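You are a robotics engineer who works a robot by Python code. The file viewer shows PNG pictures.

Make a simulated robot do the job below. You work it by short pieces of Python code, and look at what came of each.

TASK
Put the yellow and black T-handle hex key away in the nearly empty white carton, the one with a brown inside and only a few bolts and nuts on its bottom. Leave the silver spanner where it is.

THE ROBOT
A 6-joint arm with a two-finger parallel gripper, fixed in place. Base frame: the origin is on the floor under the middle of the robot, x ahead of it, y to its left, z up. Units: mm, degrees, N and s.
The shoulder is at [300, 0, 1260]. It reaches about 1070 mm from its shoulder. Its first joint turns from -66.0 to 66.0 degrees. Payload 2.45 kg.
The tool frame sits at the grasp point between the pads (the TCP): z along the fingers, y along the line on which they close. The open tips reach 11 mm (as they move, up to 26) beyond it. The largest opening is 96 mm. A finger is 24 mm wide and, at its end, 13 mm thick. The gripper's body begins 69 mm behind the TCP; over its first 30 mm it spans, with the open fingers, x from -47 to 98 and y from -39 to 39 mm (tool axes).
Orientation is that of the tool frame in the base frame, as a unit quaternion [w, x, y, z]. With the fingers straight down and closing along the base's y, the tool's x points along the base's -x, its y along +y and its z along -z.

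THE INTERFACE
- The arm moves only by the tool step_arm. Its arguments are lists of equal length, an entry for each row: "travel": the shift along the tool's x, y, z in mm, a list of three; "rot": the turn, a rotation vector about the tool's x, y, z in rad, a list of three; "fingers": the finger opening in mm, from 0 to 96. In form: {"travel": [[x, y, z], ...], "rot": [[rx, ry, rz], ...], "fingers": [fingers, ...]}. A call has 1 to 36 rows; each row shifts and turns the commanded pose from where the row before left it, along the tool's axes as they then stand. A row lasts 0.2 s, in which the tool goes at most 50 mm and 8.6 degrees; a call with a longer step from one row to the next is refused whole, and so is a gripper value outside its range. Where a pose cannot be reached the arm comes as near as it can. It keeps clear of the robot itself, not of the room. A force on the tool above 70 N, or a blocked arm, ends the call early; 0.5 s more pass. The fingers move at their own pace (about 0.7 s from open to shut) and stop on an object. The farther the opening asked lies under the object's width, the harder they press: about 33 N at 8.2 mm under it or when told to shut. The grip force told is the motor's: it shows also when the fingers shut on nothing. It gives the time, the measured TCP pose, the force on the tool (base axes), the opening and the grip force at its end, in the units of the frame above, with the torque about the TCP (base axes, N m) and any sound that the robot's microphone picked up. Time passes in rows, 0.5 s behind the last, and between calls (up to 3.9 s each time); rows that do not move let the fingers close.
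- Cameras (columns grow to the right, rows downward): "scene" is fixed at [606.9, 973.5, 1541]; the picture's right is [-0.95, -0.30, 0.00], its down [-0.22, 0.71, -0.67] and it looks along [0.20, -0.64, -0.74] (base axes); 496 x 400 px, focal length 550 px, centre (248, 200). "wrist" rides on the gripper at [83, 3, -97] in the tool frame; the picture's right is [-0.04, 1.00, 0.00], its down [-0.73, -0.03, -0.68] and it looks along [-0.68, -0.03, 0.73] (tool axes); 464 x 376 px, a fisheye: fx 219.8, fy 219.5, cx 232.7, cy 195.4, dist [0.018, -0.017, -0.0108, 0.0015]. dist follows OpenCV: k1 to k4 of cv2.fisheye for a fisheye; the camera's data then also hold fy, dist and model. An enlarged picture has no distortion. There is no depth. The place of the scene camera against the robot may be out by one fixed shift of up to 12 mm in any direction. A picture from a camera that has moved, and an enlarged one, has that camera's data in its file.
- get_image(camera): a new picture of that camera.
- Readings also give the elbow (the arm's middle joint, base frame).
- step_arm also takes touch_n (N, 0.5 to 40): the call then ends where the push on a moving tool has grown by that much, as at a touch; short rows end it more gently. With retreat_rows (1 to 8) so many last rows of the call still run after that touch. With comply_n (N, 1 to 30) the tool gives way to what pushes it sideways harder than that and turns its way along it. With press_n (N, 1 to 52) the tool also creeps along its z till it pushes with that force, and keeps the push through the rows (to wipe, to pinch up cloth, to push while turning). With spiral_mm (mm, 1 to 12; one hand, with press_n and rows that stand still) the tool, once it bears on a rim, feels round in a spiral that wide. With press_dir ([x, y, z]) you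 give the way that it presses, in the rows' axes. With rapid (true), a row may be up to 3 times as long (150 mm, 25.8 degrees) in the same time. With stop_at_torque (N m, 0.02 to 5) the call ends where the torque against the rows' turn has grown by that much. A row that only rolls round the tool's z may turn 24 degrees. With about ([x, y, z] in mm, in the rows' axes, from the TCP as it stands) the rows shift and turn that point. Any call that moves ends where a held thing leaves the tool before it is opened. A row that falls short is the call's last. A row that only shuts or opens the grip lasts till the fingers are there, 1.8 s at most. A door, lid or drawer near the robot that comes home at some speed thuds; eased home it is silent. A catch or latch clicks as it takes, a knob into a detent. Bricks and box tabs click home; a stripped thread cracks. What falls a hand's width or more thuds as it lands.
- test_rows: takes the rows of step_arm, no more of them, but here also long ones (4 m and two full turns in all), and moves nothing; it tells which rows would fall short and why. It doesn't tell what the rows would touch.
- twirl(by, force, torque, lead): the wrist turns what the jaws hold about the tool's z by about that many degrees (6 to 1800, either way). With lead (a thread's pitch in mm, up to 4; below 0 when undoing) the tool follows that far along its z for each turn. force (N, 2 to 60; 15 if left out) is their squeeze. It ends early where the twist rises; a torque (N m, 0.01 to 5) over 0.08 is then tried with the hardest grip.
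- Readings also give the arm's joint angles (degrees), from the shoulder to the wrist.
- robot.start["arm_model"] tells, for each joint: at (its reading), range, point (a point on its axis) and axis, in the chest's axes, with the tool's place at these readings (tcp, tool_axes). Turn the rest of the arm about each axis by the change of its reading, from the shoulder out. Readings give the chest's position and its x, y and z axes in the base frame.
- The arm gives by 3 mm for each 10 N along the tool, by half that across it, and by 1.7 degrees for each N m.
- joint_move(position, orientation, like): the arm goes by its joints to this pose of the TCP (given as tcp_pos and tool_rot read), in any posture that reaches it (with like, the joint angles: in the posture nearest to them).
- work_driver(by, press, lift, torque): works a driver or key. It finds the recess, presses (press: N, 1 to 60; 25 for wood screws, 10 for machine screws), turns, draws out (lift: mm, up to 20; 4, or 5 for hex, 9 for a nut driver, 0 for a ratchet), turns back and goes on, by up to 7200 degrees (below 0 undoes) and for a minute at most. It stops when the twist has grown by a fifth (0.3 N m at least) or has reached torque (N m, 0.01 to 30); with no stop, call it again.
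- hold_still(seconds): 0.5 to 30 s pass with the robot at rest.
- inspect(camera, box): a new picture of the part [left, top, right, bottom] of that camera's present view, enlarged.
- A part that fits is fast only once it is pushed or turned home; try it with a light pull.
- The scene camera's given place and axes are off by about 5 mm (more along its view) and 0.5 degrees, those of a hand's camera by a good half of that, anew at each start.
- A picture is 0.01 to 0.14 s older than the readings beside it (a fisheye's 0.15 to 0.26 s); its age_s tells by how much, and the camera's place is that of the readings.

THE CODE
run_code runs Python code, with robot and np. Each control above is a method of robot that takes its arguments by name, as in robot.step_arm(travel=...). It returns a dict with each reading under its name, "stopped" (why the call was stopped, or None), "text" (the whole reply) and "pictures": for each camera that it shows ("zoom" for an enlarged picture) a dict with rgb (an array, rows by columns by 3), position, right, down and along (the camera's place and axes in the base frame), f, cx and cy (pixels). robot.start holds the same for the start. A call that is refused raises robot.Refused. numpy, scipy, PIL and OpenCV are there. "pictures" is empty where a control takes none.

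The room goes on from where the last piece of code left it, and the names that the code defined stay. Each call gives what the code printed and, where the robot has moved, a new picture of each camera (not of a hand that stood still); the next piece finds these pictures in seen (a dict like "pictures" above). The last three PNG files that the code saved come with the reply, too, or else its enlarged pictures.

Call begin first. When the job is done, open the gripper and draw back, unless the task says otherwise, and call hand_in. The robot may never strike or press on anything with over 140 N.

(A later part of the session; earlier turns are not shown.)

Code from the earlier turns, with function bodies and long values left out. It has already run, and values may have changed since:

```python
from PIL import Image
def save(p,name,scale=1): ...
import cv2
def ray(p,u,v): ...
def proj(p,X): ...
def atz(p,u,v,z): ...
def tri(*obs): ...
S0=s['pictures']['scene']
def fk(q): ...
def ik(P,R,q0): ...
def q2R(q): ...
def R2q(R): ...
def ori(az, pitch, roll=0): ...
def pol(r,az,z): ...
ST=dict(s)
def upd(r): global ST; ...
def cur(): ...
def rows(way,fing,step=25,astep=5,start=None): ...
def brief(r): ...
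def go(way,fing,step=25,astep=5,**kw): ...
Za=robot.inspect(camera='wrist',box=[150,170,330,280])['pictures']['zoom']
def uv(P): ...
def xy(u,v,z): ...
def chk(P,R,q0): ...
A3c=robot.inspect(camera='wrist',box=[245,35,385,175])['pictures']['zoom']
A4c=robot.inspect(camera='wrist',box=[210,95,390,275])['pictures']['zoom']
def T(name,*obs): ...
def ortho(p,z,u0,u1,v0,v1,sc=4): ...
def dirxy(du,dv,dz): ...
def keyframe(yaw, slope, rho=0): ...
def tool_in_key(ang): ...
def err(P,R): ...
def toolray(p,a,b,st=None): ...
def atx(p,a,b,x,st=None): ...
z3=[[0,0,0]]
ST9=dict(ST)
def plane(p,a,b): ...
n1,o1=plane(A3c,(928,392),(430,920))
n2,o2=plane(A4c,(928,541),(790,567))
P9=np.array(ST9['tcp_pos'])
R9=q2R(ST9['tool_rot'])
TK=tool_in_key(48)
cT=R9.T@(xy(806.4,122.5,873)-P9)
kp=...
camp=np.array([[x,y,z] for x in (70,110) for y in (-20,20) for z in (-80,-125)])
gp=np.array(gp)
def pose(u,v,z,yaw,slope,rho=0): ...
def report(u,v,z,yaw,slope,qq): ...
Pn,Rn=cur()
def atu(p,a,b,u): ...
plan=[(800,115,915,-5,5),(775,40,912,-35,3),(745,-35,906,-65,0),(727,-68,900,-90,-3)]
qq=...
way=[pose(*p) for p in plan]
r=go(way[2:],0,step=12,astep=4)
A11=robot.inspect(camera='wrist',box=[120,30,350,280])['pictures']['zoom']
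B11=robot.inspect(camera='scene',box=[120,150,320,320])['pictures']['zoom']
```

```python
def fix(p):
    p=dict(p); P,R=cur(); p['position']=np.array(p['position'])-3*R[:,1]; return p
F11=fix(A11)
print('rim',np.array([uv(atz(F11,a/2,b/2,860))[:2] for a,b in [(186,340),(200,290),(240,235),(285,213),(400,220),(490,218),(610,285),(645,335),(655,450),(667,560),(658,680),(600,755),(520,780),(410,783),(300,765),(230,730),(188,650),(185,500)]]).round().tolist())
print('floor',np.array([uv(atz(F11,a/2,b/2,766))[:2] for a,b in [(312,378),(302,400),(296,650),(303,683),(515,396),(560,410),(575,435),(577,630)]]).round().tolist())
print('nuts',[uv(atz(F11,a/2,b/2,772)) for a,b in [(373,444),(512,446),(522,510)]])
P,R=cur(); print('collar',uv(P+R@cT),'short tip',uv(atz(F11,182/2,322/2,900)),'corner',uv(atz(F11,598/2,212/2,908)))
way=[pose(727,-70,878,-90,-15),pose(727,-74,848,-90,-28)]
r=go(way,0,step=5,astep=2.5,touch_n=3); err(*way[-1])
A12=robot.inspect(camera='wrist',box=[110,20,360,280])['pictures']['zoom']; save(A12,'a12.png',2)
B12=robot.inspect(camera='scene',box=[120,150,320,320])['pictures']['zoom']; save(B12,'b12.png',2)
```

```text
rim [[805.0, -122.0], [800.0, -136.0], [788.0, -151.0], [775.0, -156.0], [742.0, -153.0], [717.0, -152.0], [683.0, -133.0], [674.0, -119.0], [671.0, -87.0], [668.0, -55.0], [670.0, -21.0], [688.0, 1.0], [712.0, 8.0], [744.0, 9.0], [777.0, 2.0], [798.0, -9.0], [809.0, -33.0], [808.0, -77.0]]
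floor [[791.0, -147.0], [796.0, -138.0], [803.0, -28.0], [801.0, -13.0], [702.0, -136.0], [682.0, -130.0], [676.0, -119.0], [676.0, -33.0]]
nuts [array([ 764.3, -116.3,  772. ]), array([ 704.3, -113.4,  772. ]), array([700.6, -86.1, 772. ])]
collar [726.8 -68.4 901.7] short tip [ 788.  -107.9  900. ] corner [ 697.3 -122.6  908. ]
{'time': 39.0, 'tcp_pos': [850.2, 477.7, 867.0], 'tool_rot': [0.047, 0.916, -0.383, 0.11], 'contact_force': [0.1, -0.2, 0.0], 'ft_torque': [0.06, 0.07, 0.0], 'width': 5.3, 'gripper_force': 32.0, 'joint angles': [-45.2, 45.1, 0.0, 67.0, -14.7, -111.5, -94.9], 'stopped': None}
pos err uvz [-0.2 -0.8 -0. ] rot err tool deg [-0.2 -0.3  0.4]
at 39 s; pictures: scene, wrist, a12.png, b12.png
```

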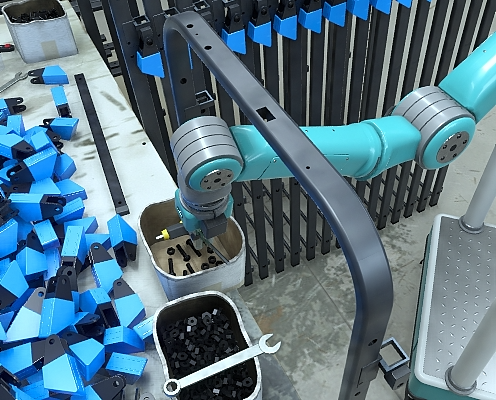

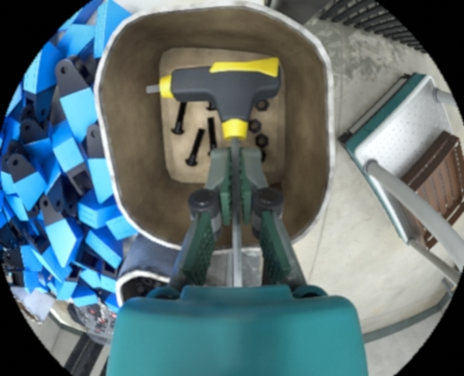

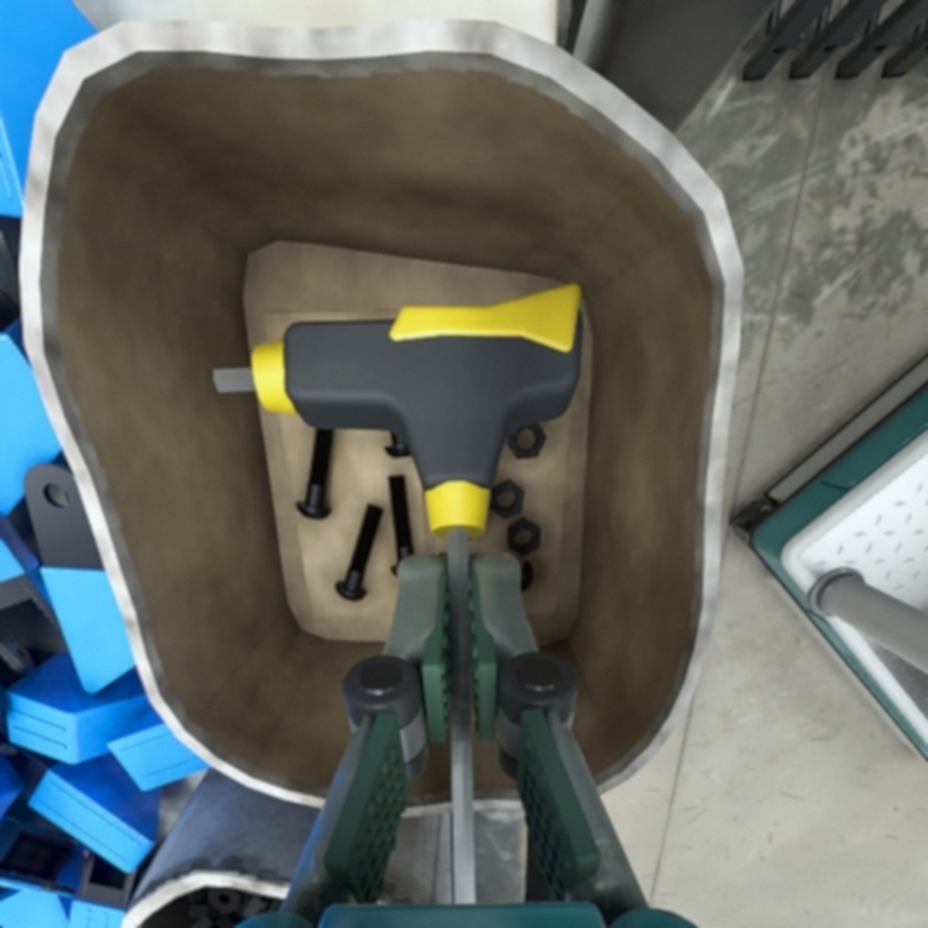

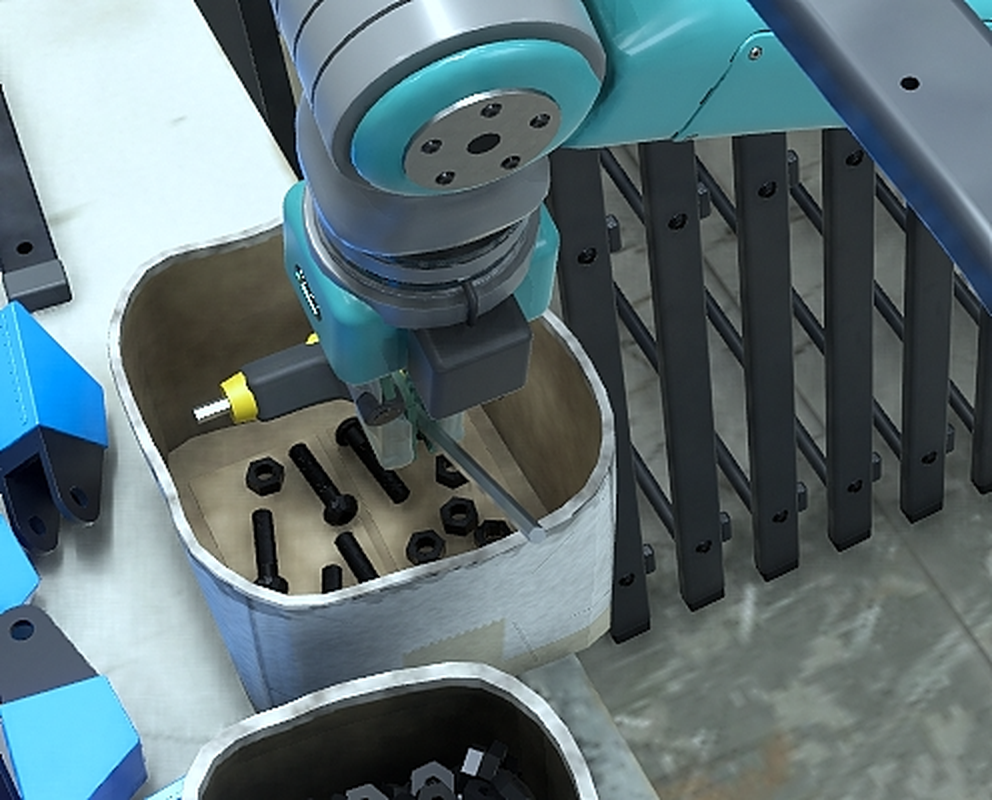

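```python
way=[pose(729,-78,826,-90,-31)]
r=go(way,0,step=3,astep=1,touch_n=2.5); err(*way[-1])
if not r['stopped']:
    way=[pose(729,-78,804,-90,-31)]
    r=go(way,0,step=1,astep=1,touch_n=1.5); err(*way[-1])
P,R=cur(); print('collar',uv(P+R@cT))
r=upd(robot.hold_still(seconds=1)); print(r['text'])
A13=robot.inspect(camera='wrist',box=[110,20,360,280])['pictures']['zoom']; save(A13,'a13.png',2)
B13=robot.inspect(camera='scene',box=[130,180,270,310])['pictures']['zoom']; save(B13,'b13.png',2)
```

```text
{'time': 41.1, 'tcp_pos': [853.2, 478.0, 844.6], 'tool_rot': [0.039, 0.919, -0.381, 0.091], 'contact_force': [0.6, -0.7, -0.9], 'ft_torque': [0.02, 0.0, 0.03], 'width': 5.3, 'gripper_force': 31.7, 'joint angles': [-44.2, 44.5, 0.0, 65.0, -11.9, -108.8, -94.7], 'stopped': None}
pos err uvz [ 0.2  2.3 -1.6] rot err tool deg [-0.1  0.4  0. ]
STOPPED time: 44.3
tcp_pos: [854.4, 477.2, 835.3]
tool_rot: [0.039, 0.919, -0.381, 0.091]
contact_force: [0.7, -0.1, -1.1]
ft_torque: [-0.02, 0.01, -0.01]
width: 5.3
gripper_force: 31.3
joint angles: [-44.1, 44.2, 0.0, 64.0, -11.9, -107.6, -94.5]
elbow: [544.6, 239.0, 971.8]
joints allow a turn about the tool's z of: [260.0, -70.0]
chest position: [303.2, 1.7, 1258.7]
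chest axes: [[1.0, 0.0, -0.0019], [0.0, 1.0, -0.001], [0.0019, 0.001, 1.0]]
stopped in row 13: the force on the tool changed by as much as was asked; the commanded pose now lies on the row's line, as far along as the tool got
{'time': 44.3, 'tcp_pos': [854.4, 477.2, 835.3], 'tool_rot': [0.039, 0.919, -0.381, 0.091], 'contact_force': [0.7, -0.1, -1.1], 'ft_torque': [-0.02, 0.01, -0.01], 'width': 5.3, 'gripper_force': 31.3, 'joint angles': [-44.1, 44.2, 0.0, 64.0, -11.9, -107.6, -94.5], 'stopped': "stopped in row 13: the force on the tool changed by as much as was asked; the commanded pose now lies on the row's line, as far along as the tool got"}
pos err uvz [ 0.5  0.9 11.1] rot err tool deg [-0.1  0.4  0. ]
collar [729.4 -77.2 815.2]
time: 45.3
tcp_pos: [854.4, 477.3, 835.3]
tool_rot: [0.038, 0.919, -0.381, 0.091]
contact_force: [0.5, 0.0, -0.5]
mean force: [-0.04, -0.17, -0.88]
ft_torque: [0.01, 0.02, 0.01]
width: 5.3
gripper_force: 31.7
joint angles: [-44.1, 44.2, 0.0, 64.0, -11.9, -107.6, -94.5]
elbow: [544.6, 239.0, 971.8]
chest position: [303.2, 1.7, 1258.7]
chest axes: [[1.0, 0.0, -0.0019], [0.0, 1.0, -0.001], [0.0019, 0.001, 1.0]]
at 45 s; pictures: scene, wrist, a13.png, b13.png
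```

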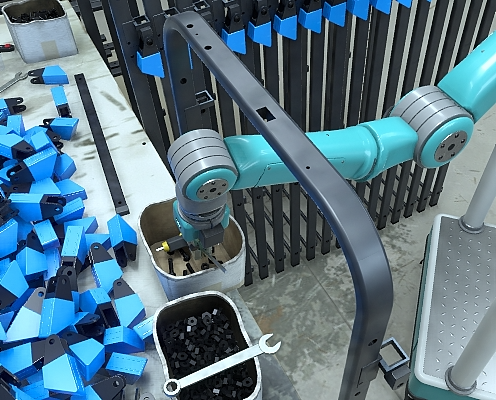

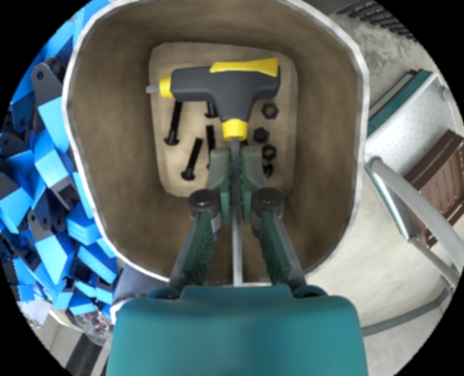

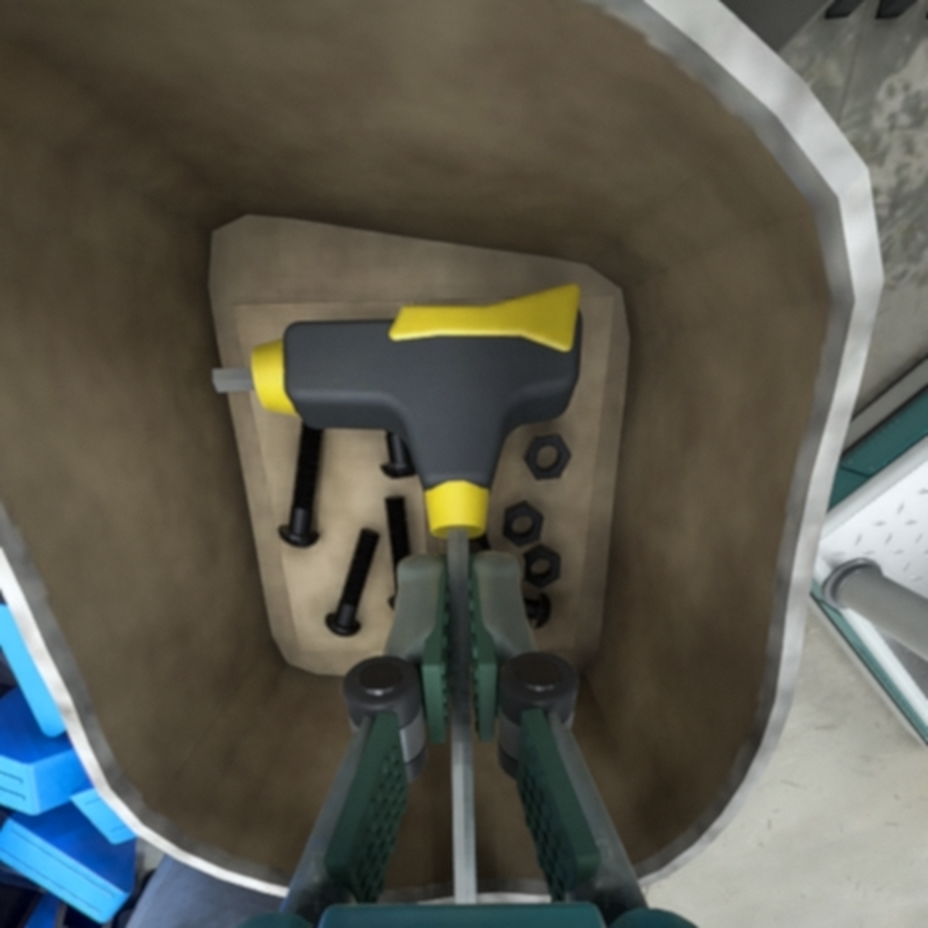

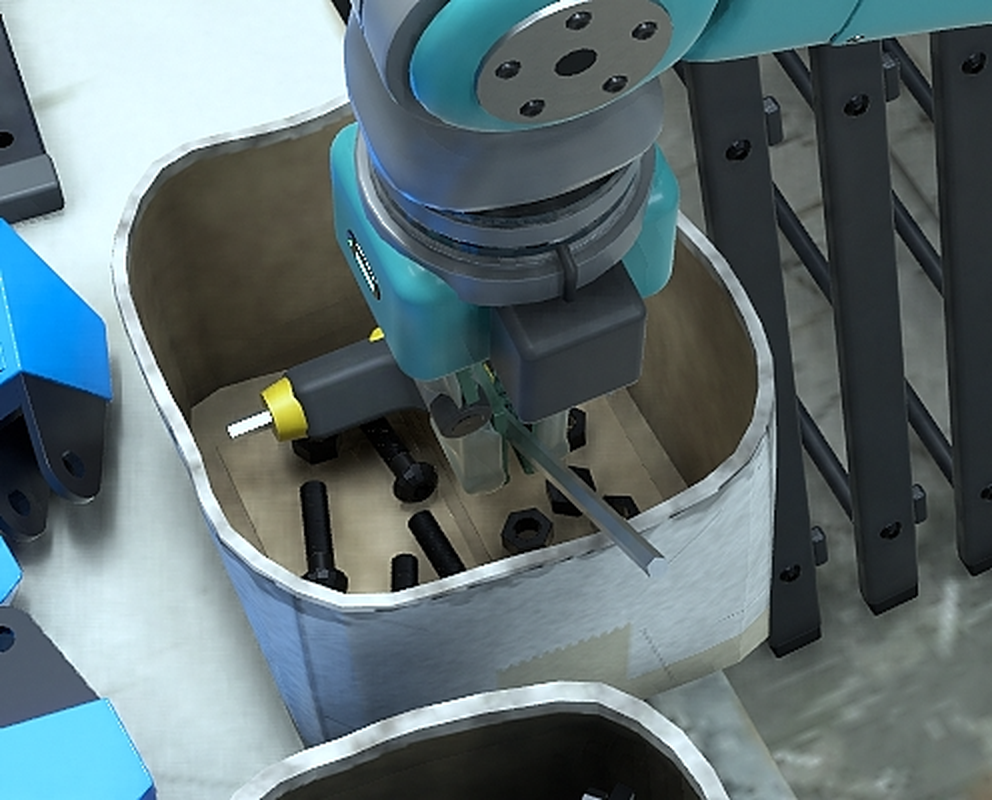

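```python
import re
def meanf(r):
    m=re.search(r'mean force: \[(.*?)\]',r['text']); return np.array([float(x) for x in m.group(1).split(',')])
for i in range(8):
    P,R=cur()
    d=R.T@dirxy(0,-0.7 if i<3 else 0,-1.5)
    r=upd(robot.step_arm(travel=[d.tolist()],rot=[[0,0,0]],fingers=[0]))
    r=upd(robot.hold_still(seconds=1.0)); f=meanf(r); P,R=cur()
    print(i,'collar',uv(P+R@cT),'force',f.tolist(),r['ft_torque'],r['width'])
    if f[2]>0.0 or np.hypot(f[0],f[1])>0.9: break
A14=robot.inspect(camera='wrist',box=[110,20,360,280])['pictures']['zoom']; save(A14,'a14.png',2)
B14=robot.inspect(camera='scene',box=[130,180,270,310])['pictures']['zoom']; save(B14,'b14.png',2)
```

```text
0 collar [729.1 -78.  814.7] force [-0.03, 0.57, 1.4] [-0.02, -0.09, 0.03] 5.3
at 47 s; pictures: scene, wrist, a14.png, b14.png
```

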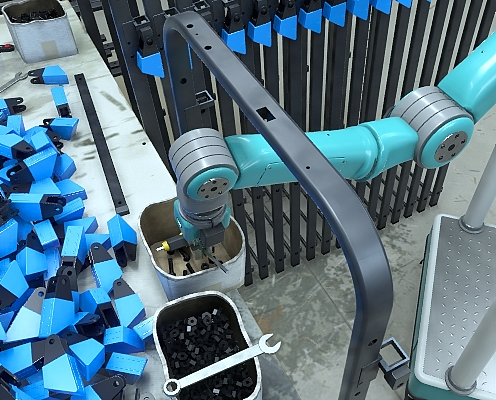

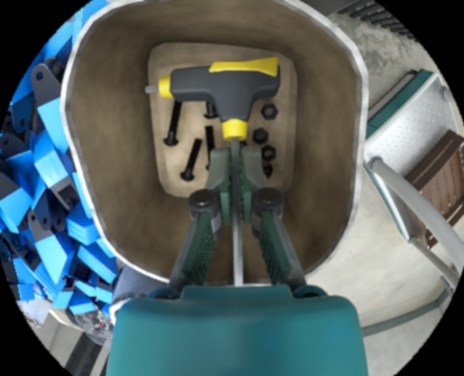

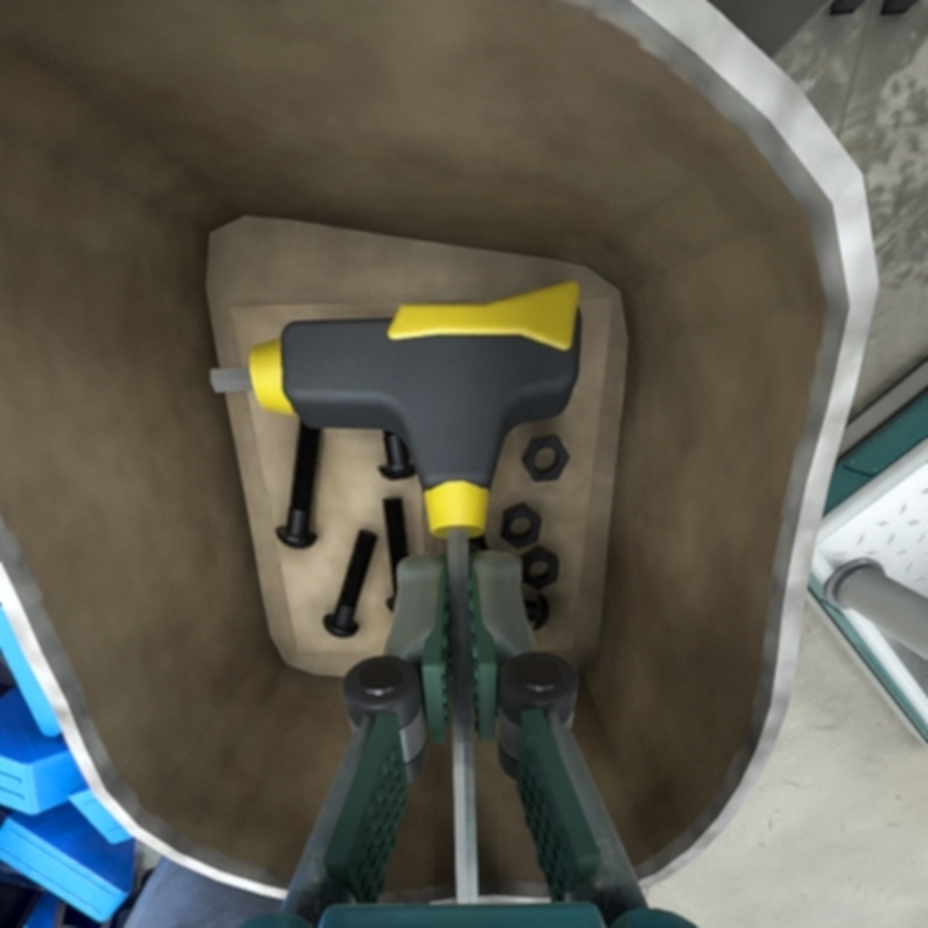

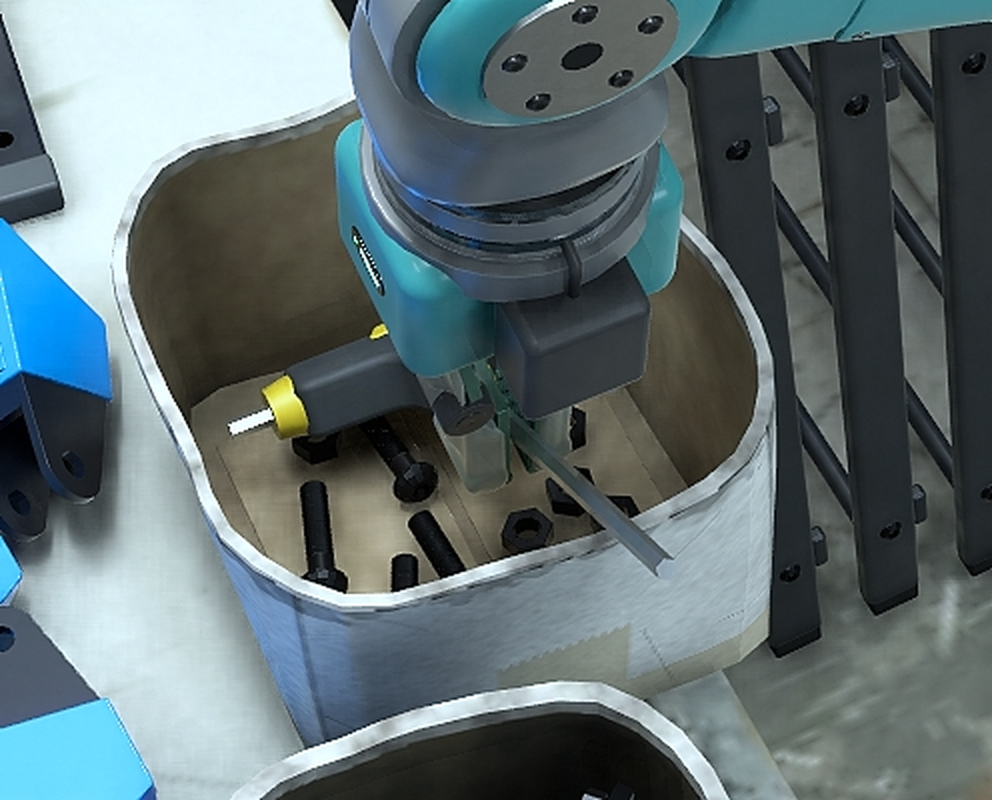

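```python
r=upd(robot.step_arm(travel=z3*6,rot=z3*6,fingers=[5,9,13,17,21,24])); brief(r)
r=upd(robot.hold_still(seconds=1.0)); print(meanf(r))
A15=robot.inspect(camera='wrist',box=[110,20,360,280])['pictures']['zoom']; save(A15,'a15.png',2)
B15=robot.inspect(camera='scene',box=[130,180,270,310])['pictures']['zoom']; save(B15,'b15.png',2)
```

```text
{'time': 48.8, 'tcp_pos': [854.1, 475.5, 834.6], 'tool_rot': [0.036, 0.92, -0.379, 0.09], 'contact_force': [-0.2, -0.8, 0.4], 'ft_torque': [0.01, 0.03, 0.0], 'width': 24.5, 'gripper_force': 0.0, 'joint angles': [-44.0, 44.1, 0.0, 64.2, -11.6, -107.5, -94.7], 'stopped': None}
[-0.1 -0.1  0.2]
at 50 s; pictures: scene, wrist, a15.png, b15.png
```

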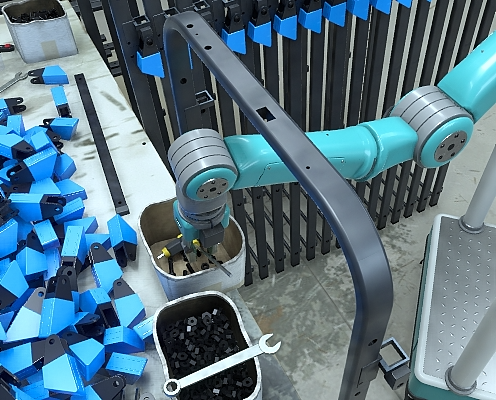

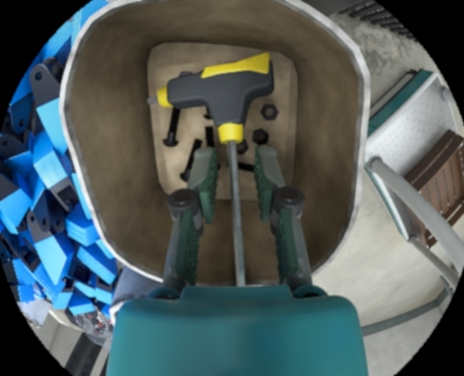

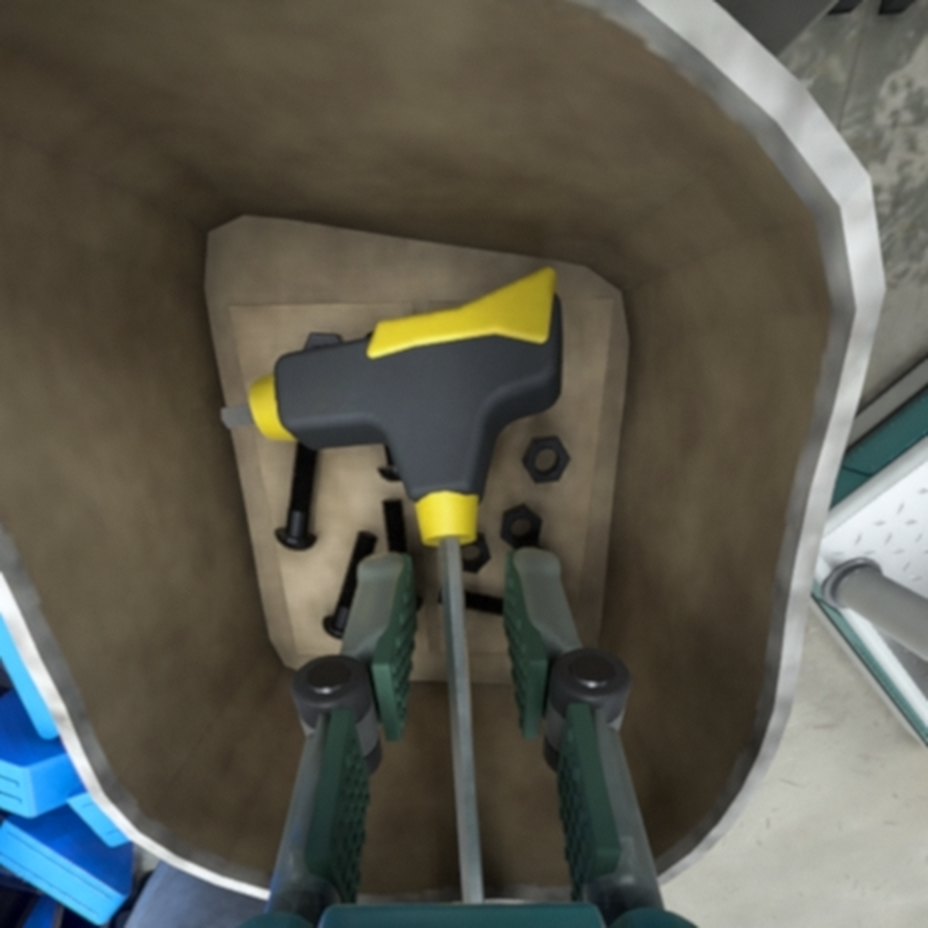

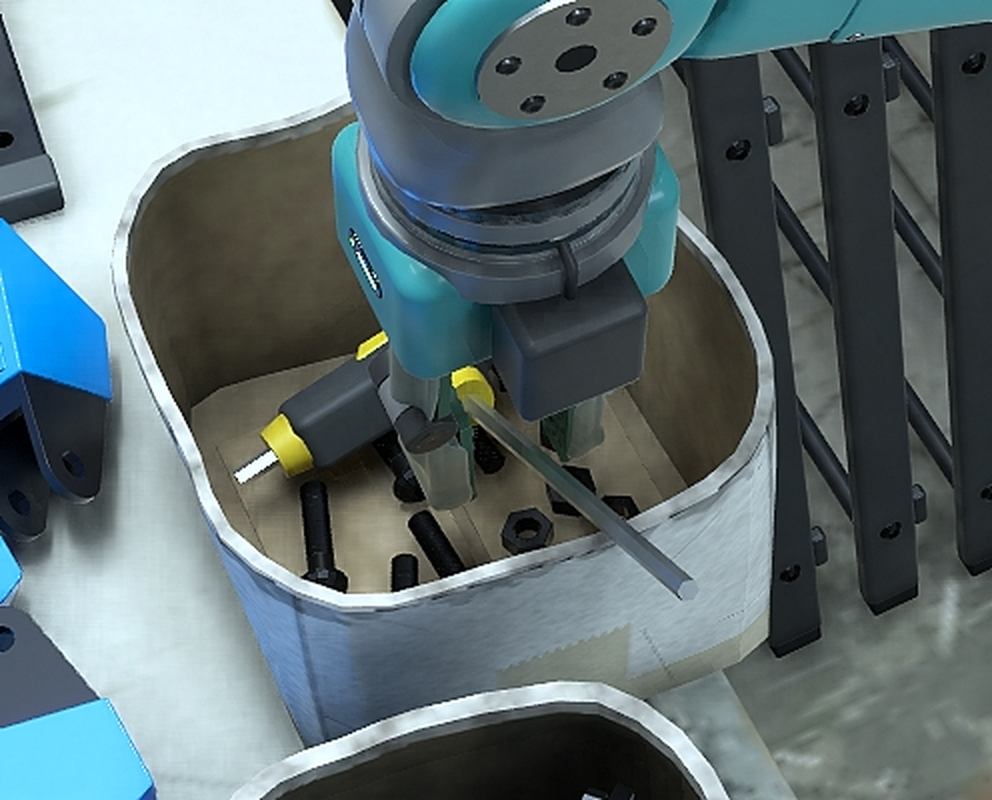

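```python
P,R=cur()
way=[(P+dirxy(0,0,50),R),(xy(730,-35,912),ori(45,25,-115)),(xy(725,-15,945),ori(45,48,-160))]
qq=ST['joint angles']
for Pw,Rw in way:
    qq=chk(Pw,Rw,qq); cm=np.array([uv(Pw+Rw@k) for k in camp]); print('   cam',cm.min(0),cm.max(0))
print(robot.test_rows(**rows(way,24,step=10,astep=4))['text'])
r=go(way[:1],24,step=5,touch_n=4)
if not r['stopped']:
    r=go(way[1:],24,step=10,astep=4)
    r=upd(robot.step_arm(travel=z3*2,rot=z3*2,fingers=[96,96]))
    A16=robot.inspect(camera='wrist',box=[190,80,400,290])['pictures']['zoom']; save(A16,'a16.png',2)
```

```text
uvz [728.  -55.6 884.6] q [ -44.    46.2    0.    67.4  -12.1 -112.7  -96. ] err 0.0 elbow [349.1  -6.4 981.9] wrist [ 727.4  -12.8 1102. ]
   cam [ 707.9 -148.2  976.6] [ 748.1 -100.1 1028.5]
uvz [730. -35. 912.] q [ -41.9   35.2    0.    89.7    1.3  -99.9 -117.6] err 0.0 elbow [289.5 -16.2 920.7] wrist [ 636.4  -34.9 1112.9]
   cam [ 687.6 -143.1  989.3] [ 754.8  -90.  1052.6]
uvz [725. -15. 945.] q [ -43.5   25.5    0.   103.6    1.1  -81.1 -161.2] err 0.0 elbow [228.   -6.4 876.3] wrist [ 560.3  -14.9 1093.3]
   cam [ 671.5  -71.4 1042.3] [ 739.3  -20.1 1110.5]
every row is in reach
{'time': 52.2, 'tcp_pos': [856.0, 475.9, 883.0], 'tool_rot': [0.036, 0.92, -0.379, 0.09], 'contact_force': [1.3, -0.6, -0.2], 'ft_torque': [0.01, 0.0, -0.01], 'width': 24.5, 'gripper_force': 0.1, 'joint angles': [-43.8, 46.1, 0.0, 67.6, -12.0, -112.8, -96.0], 'stopped': None}
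{'time': 57.1, 'tcp_pos': [823.5, 502.2, 946.1], 'tool_rot': [-0.219, 0.892, 0.195, 0.343], 'contact_force': [0.6, 0.0, 0.1], 'ft_torque': [0.0, 0.0, 0.05], 'width': 24.5, 'gripper_force': 0.1, 'joint angles': [-43.6, 25.4, 0.0, 104.2, 0.9, -81.5, -160.7], 'stopped': None}
at 59 s; pictures: scene, wrist, a16.png
```

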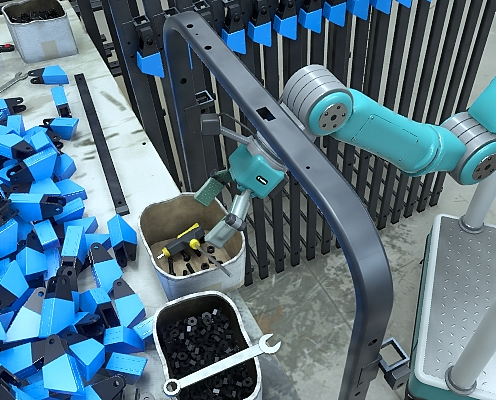

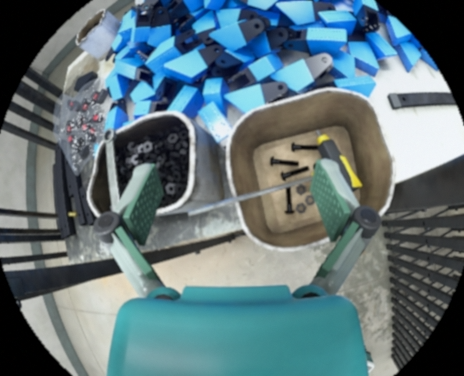

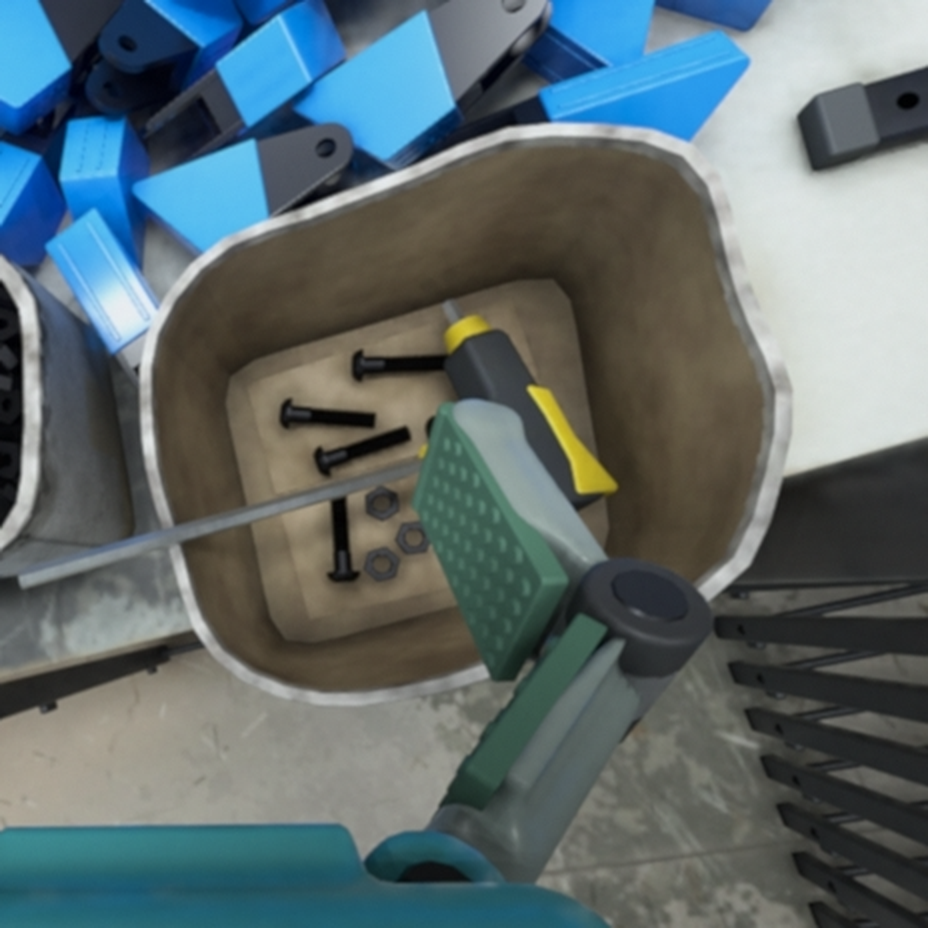

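```python
way=[(xy(640,20,955),ori(46,52,-165)),(xy(540,30,965),ori(48,55,-165))]
print(robot.test_rows(**rows(way,96,step=15,astep=4))['text'])
r=go(way,96,step=15,astep=4)
Ea=robot.inspect(camera='scene',box=[120,175,310,400])['pictures']['zoom']
r=upd(robot.hold_still(seconds=3)); print(r['text'])
E=robot.inspect(camera='scene',box=[120,175,310,400])['pictures']['zoom']; save(E,'e.png',2)
SE=robot.get_image(camera='scene')['pictures']['scene']
d=np.abs(cv2.GaussianBlur(SE['rgb'].astype(np.float32),(3,3),0)-cv2.GaussianBlur(S0['rgb'].astype(np.float32),(3,3),0)).max(2)
Image.fromarray(np.clip(d*3,0,255).astype(np.uint8)).resize((992,800)).save('diff.png')
print('change over 3 s',np.abs(cv2.GaussianBlur(E['rgb'].astype(np.float32),(5,5),0)-cv2.GaussianBlur(Ea['rgb'].astype(np.float32),(5,5),0)).max())
E2=robot.inspect(camera='wrist',box=[120,10,390,170])['pictures']['zoom']; save(E2,'e2.png',2)
```

```text
every row is in reach
{'time': 62.6, 'tcp_pos': [661.2, 402.4, 965.9], 'tool_rot': [-0.242, 0.851, 0.249, 0.393], 'contact_force': [-0.9, 0.7, 0.0], 'ft_torque': [-0.01, -0.01, -0.03], 'width': 96.0, 'gripper_force': 0.2, 'joint angles': [-48.4, 4.0, 0.0, 135.8, -0.3, -84.7, -164.5], 'stopped': None}
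time: 65.6
tcp_pos: [661.0, 402.1, 965.3]
tool_rot: [-0.242, 0.851, 0.249, 0.393]
contact_force: [0.3, -0.3, -0.8]
mean force: [-0.16, 0.03, -0.13]
ft_torque: [-0.01, 0.02, 0.0]
width: 96.0
gripper_force: 0.1
joint angles: [-48.4, 3.9, 0.0, 135.9, -0.4, -84.7, -164.5]
elbow: [346.6, 53.5, 818.5]
chest position: [302.8, 1.1, 1258.7]
chest axes: [[1.0, 0.0, -0.0016], [0.0, 1.0, -0.0005], [0.0016, 0.0005, 1.0]]
change over 3 s 2.5117188
at 66 s; pictures: scene, wrist, e.png, diff.png, e2.png
```

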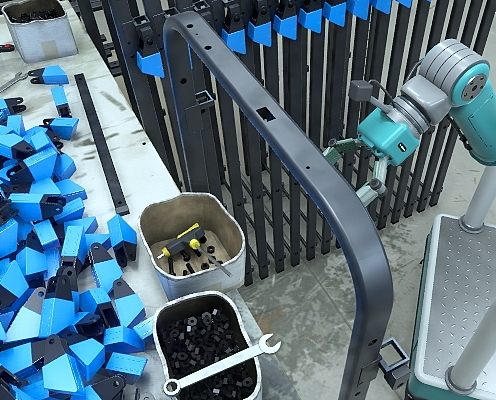

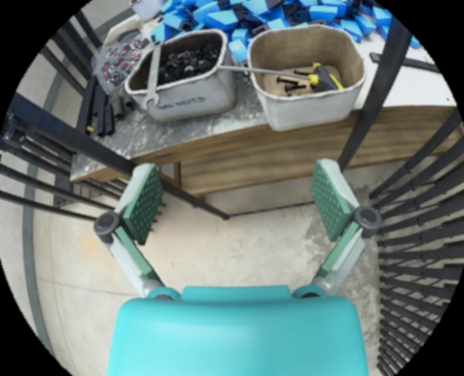

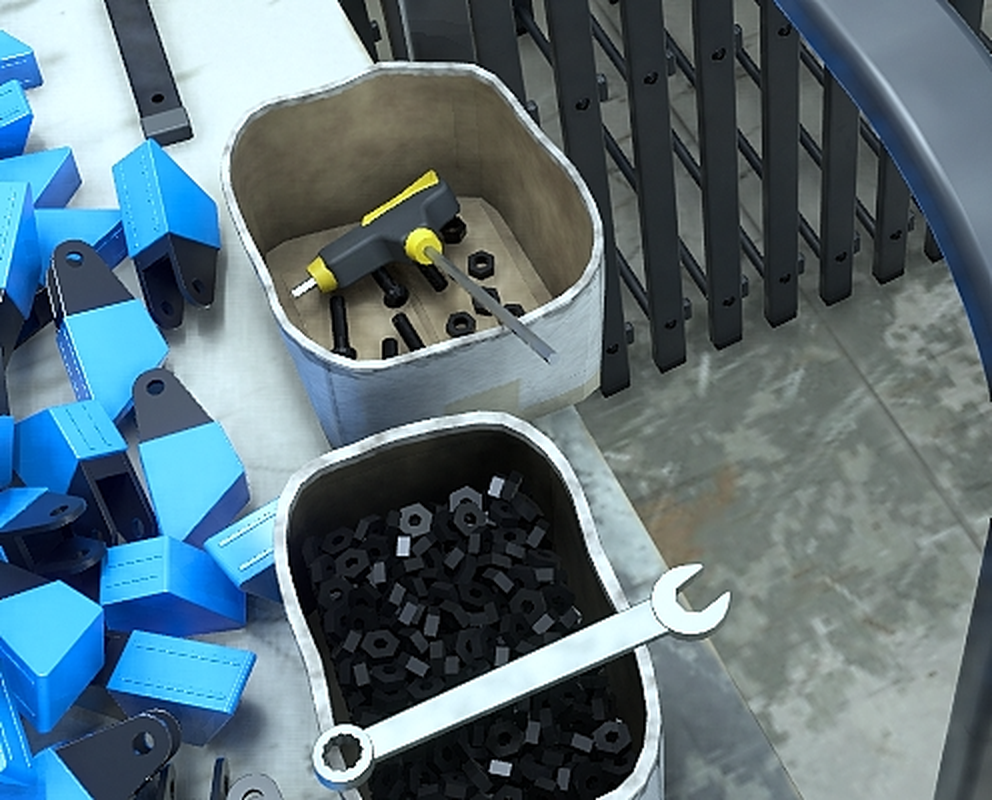

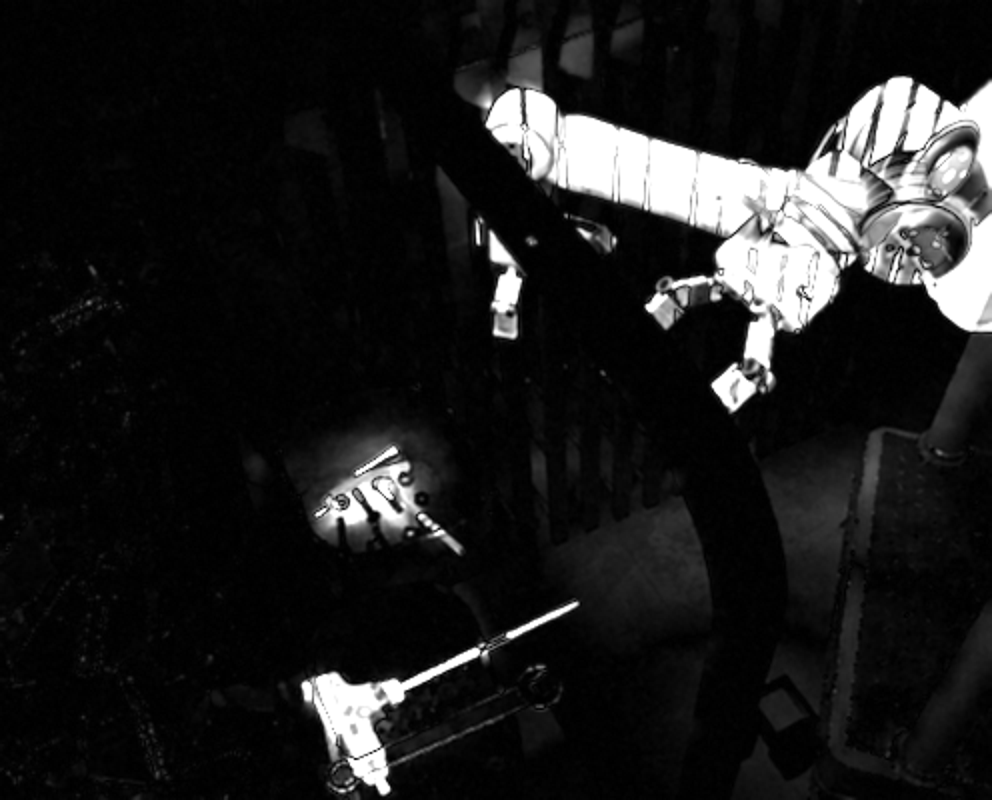

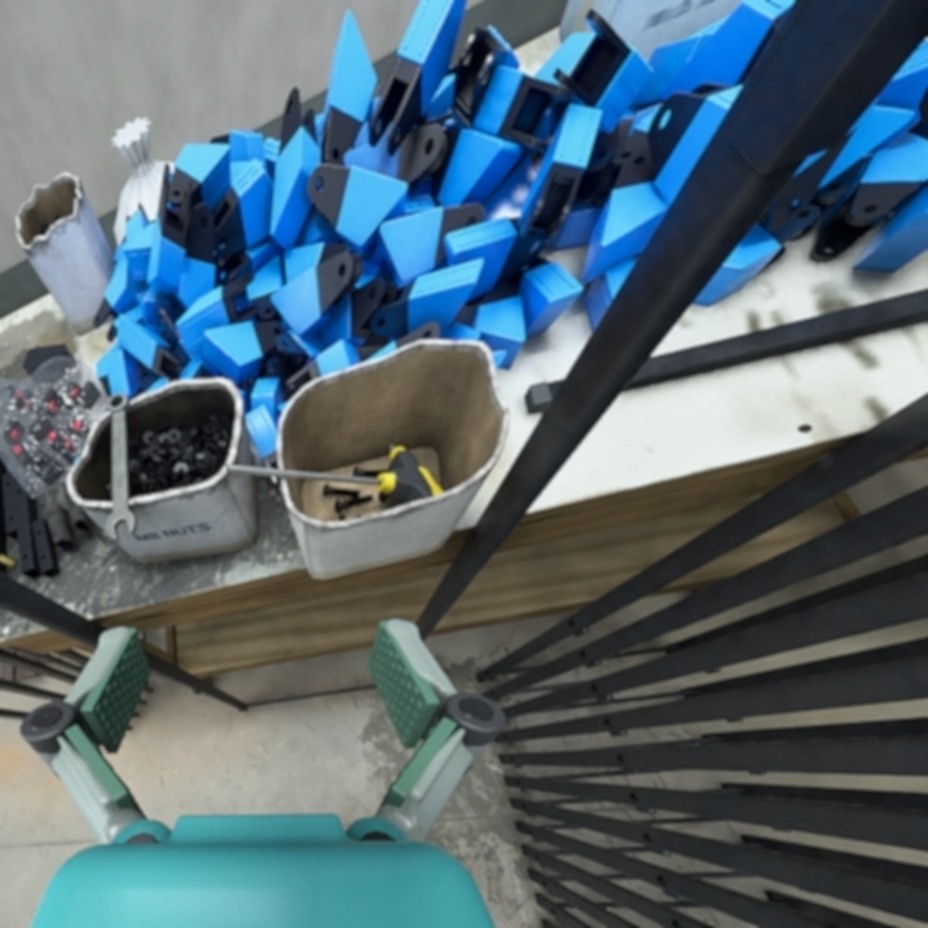

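Request:
hand_in()

```text
Handed in.
```

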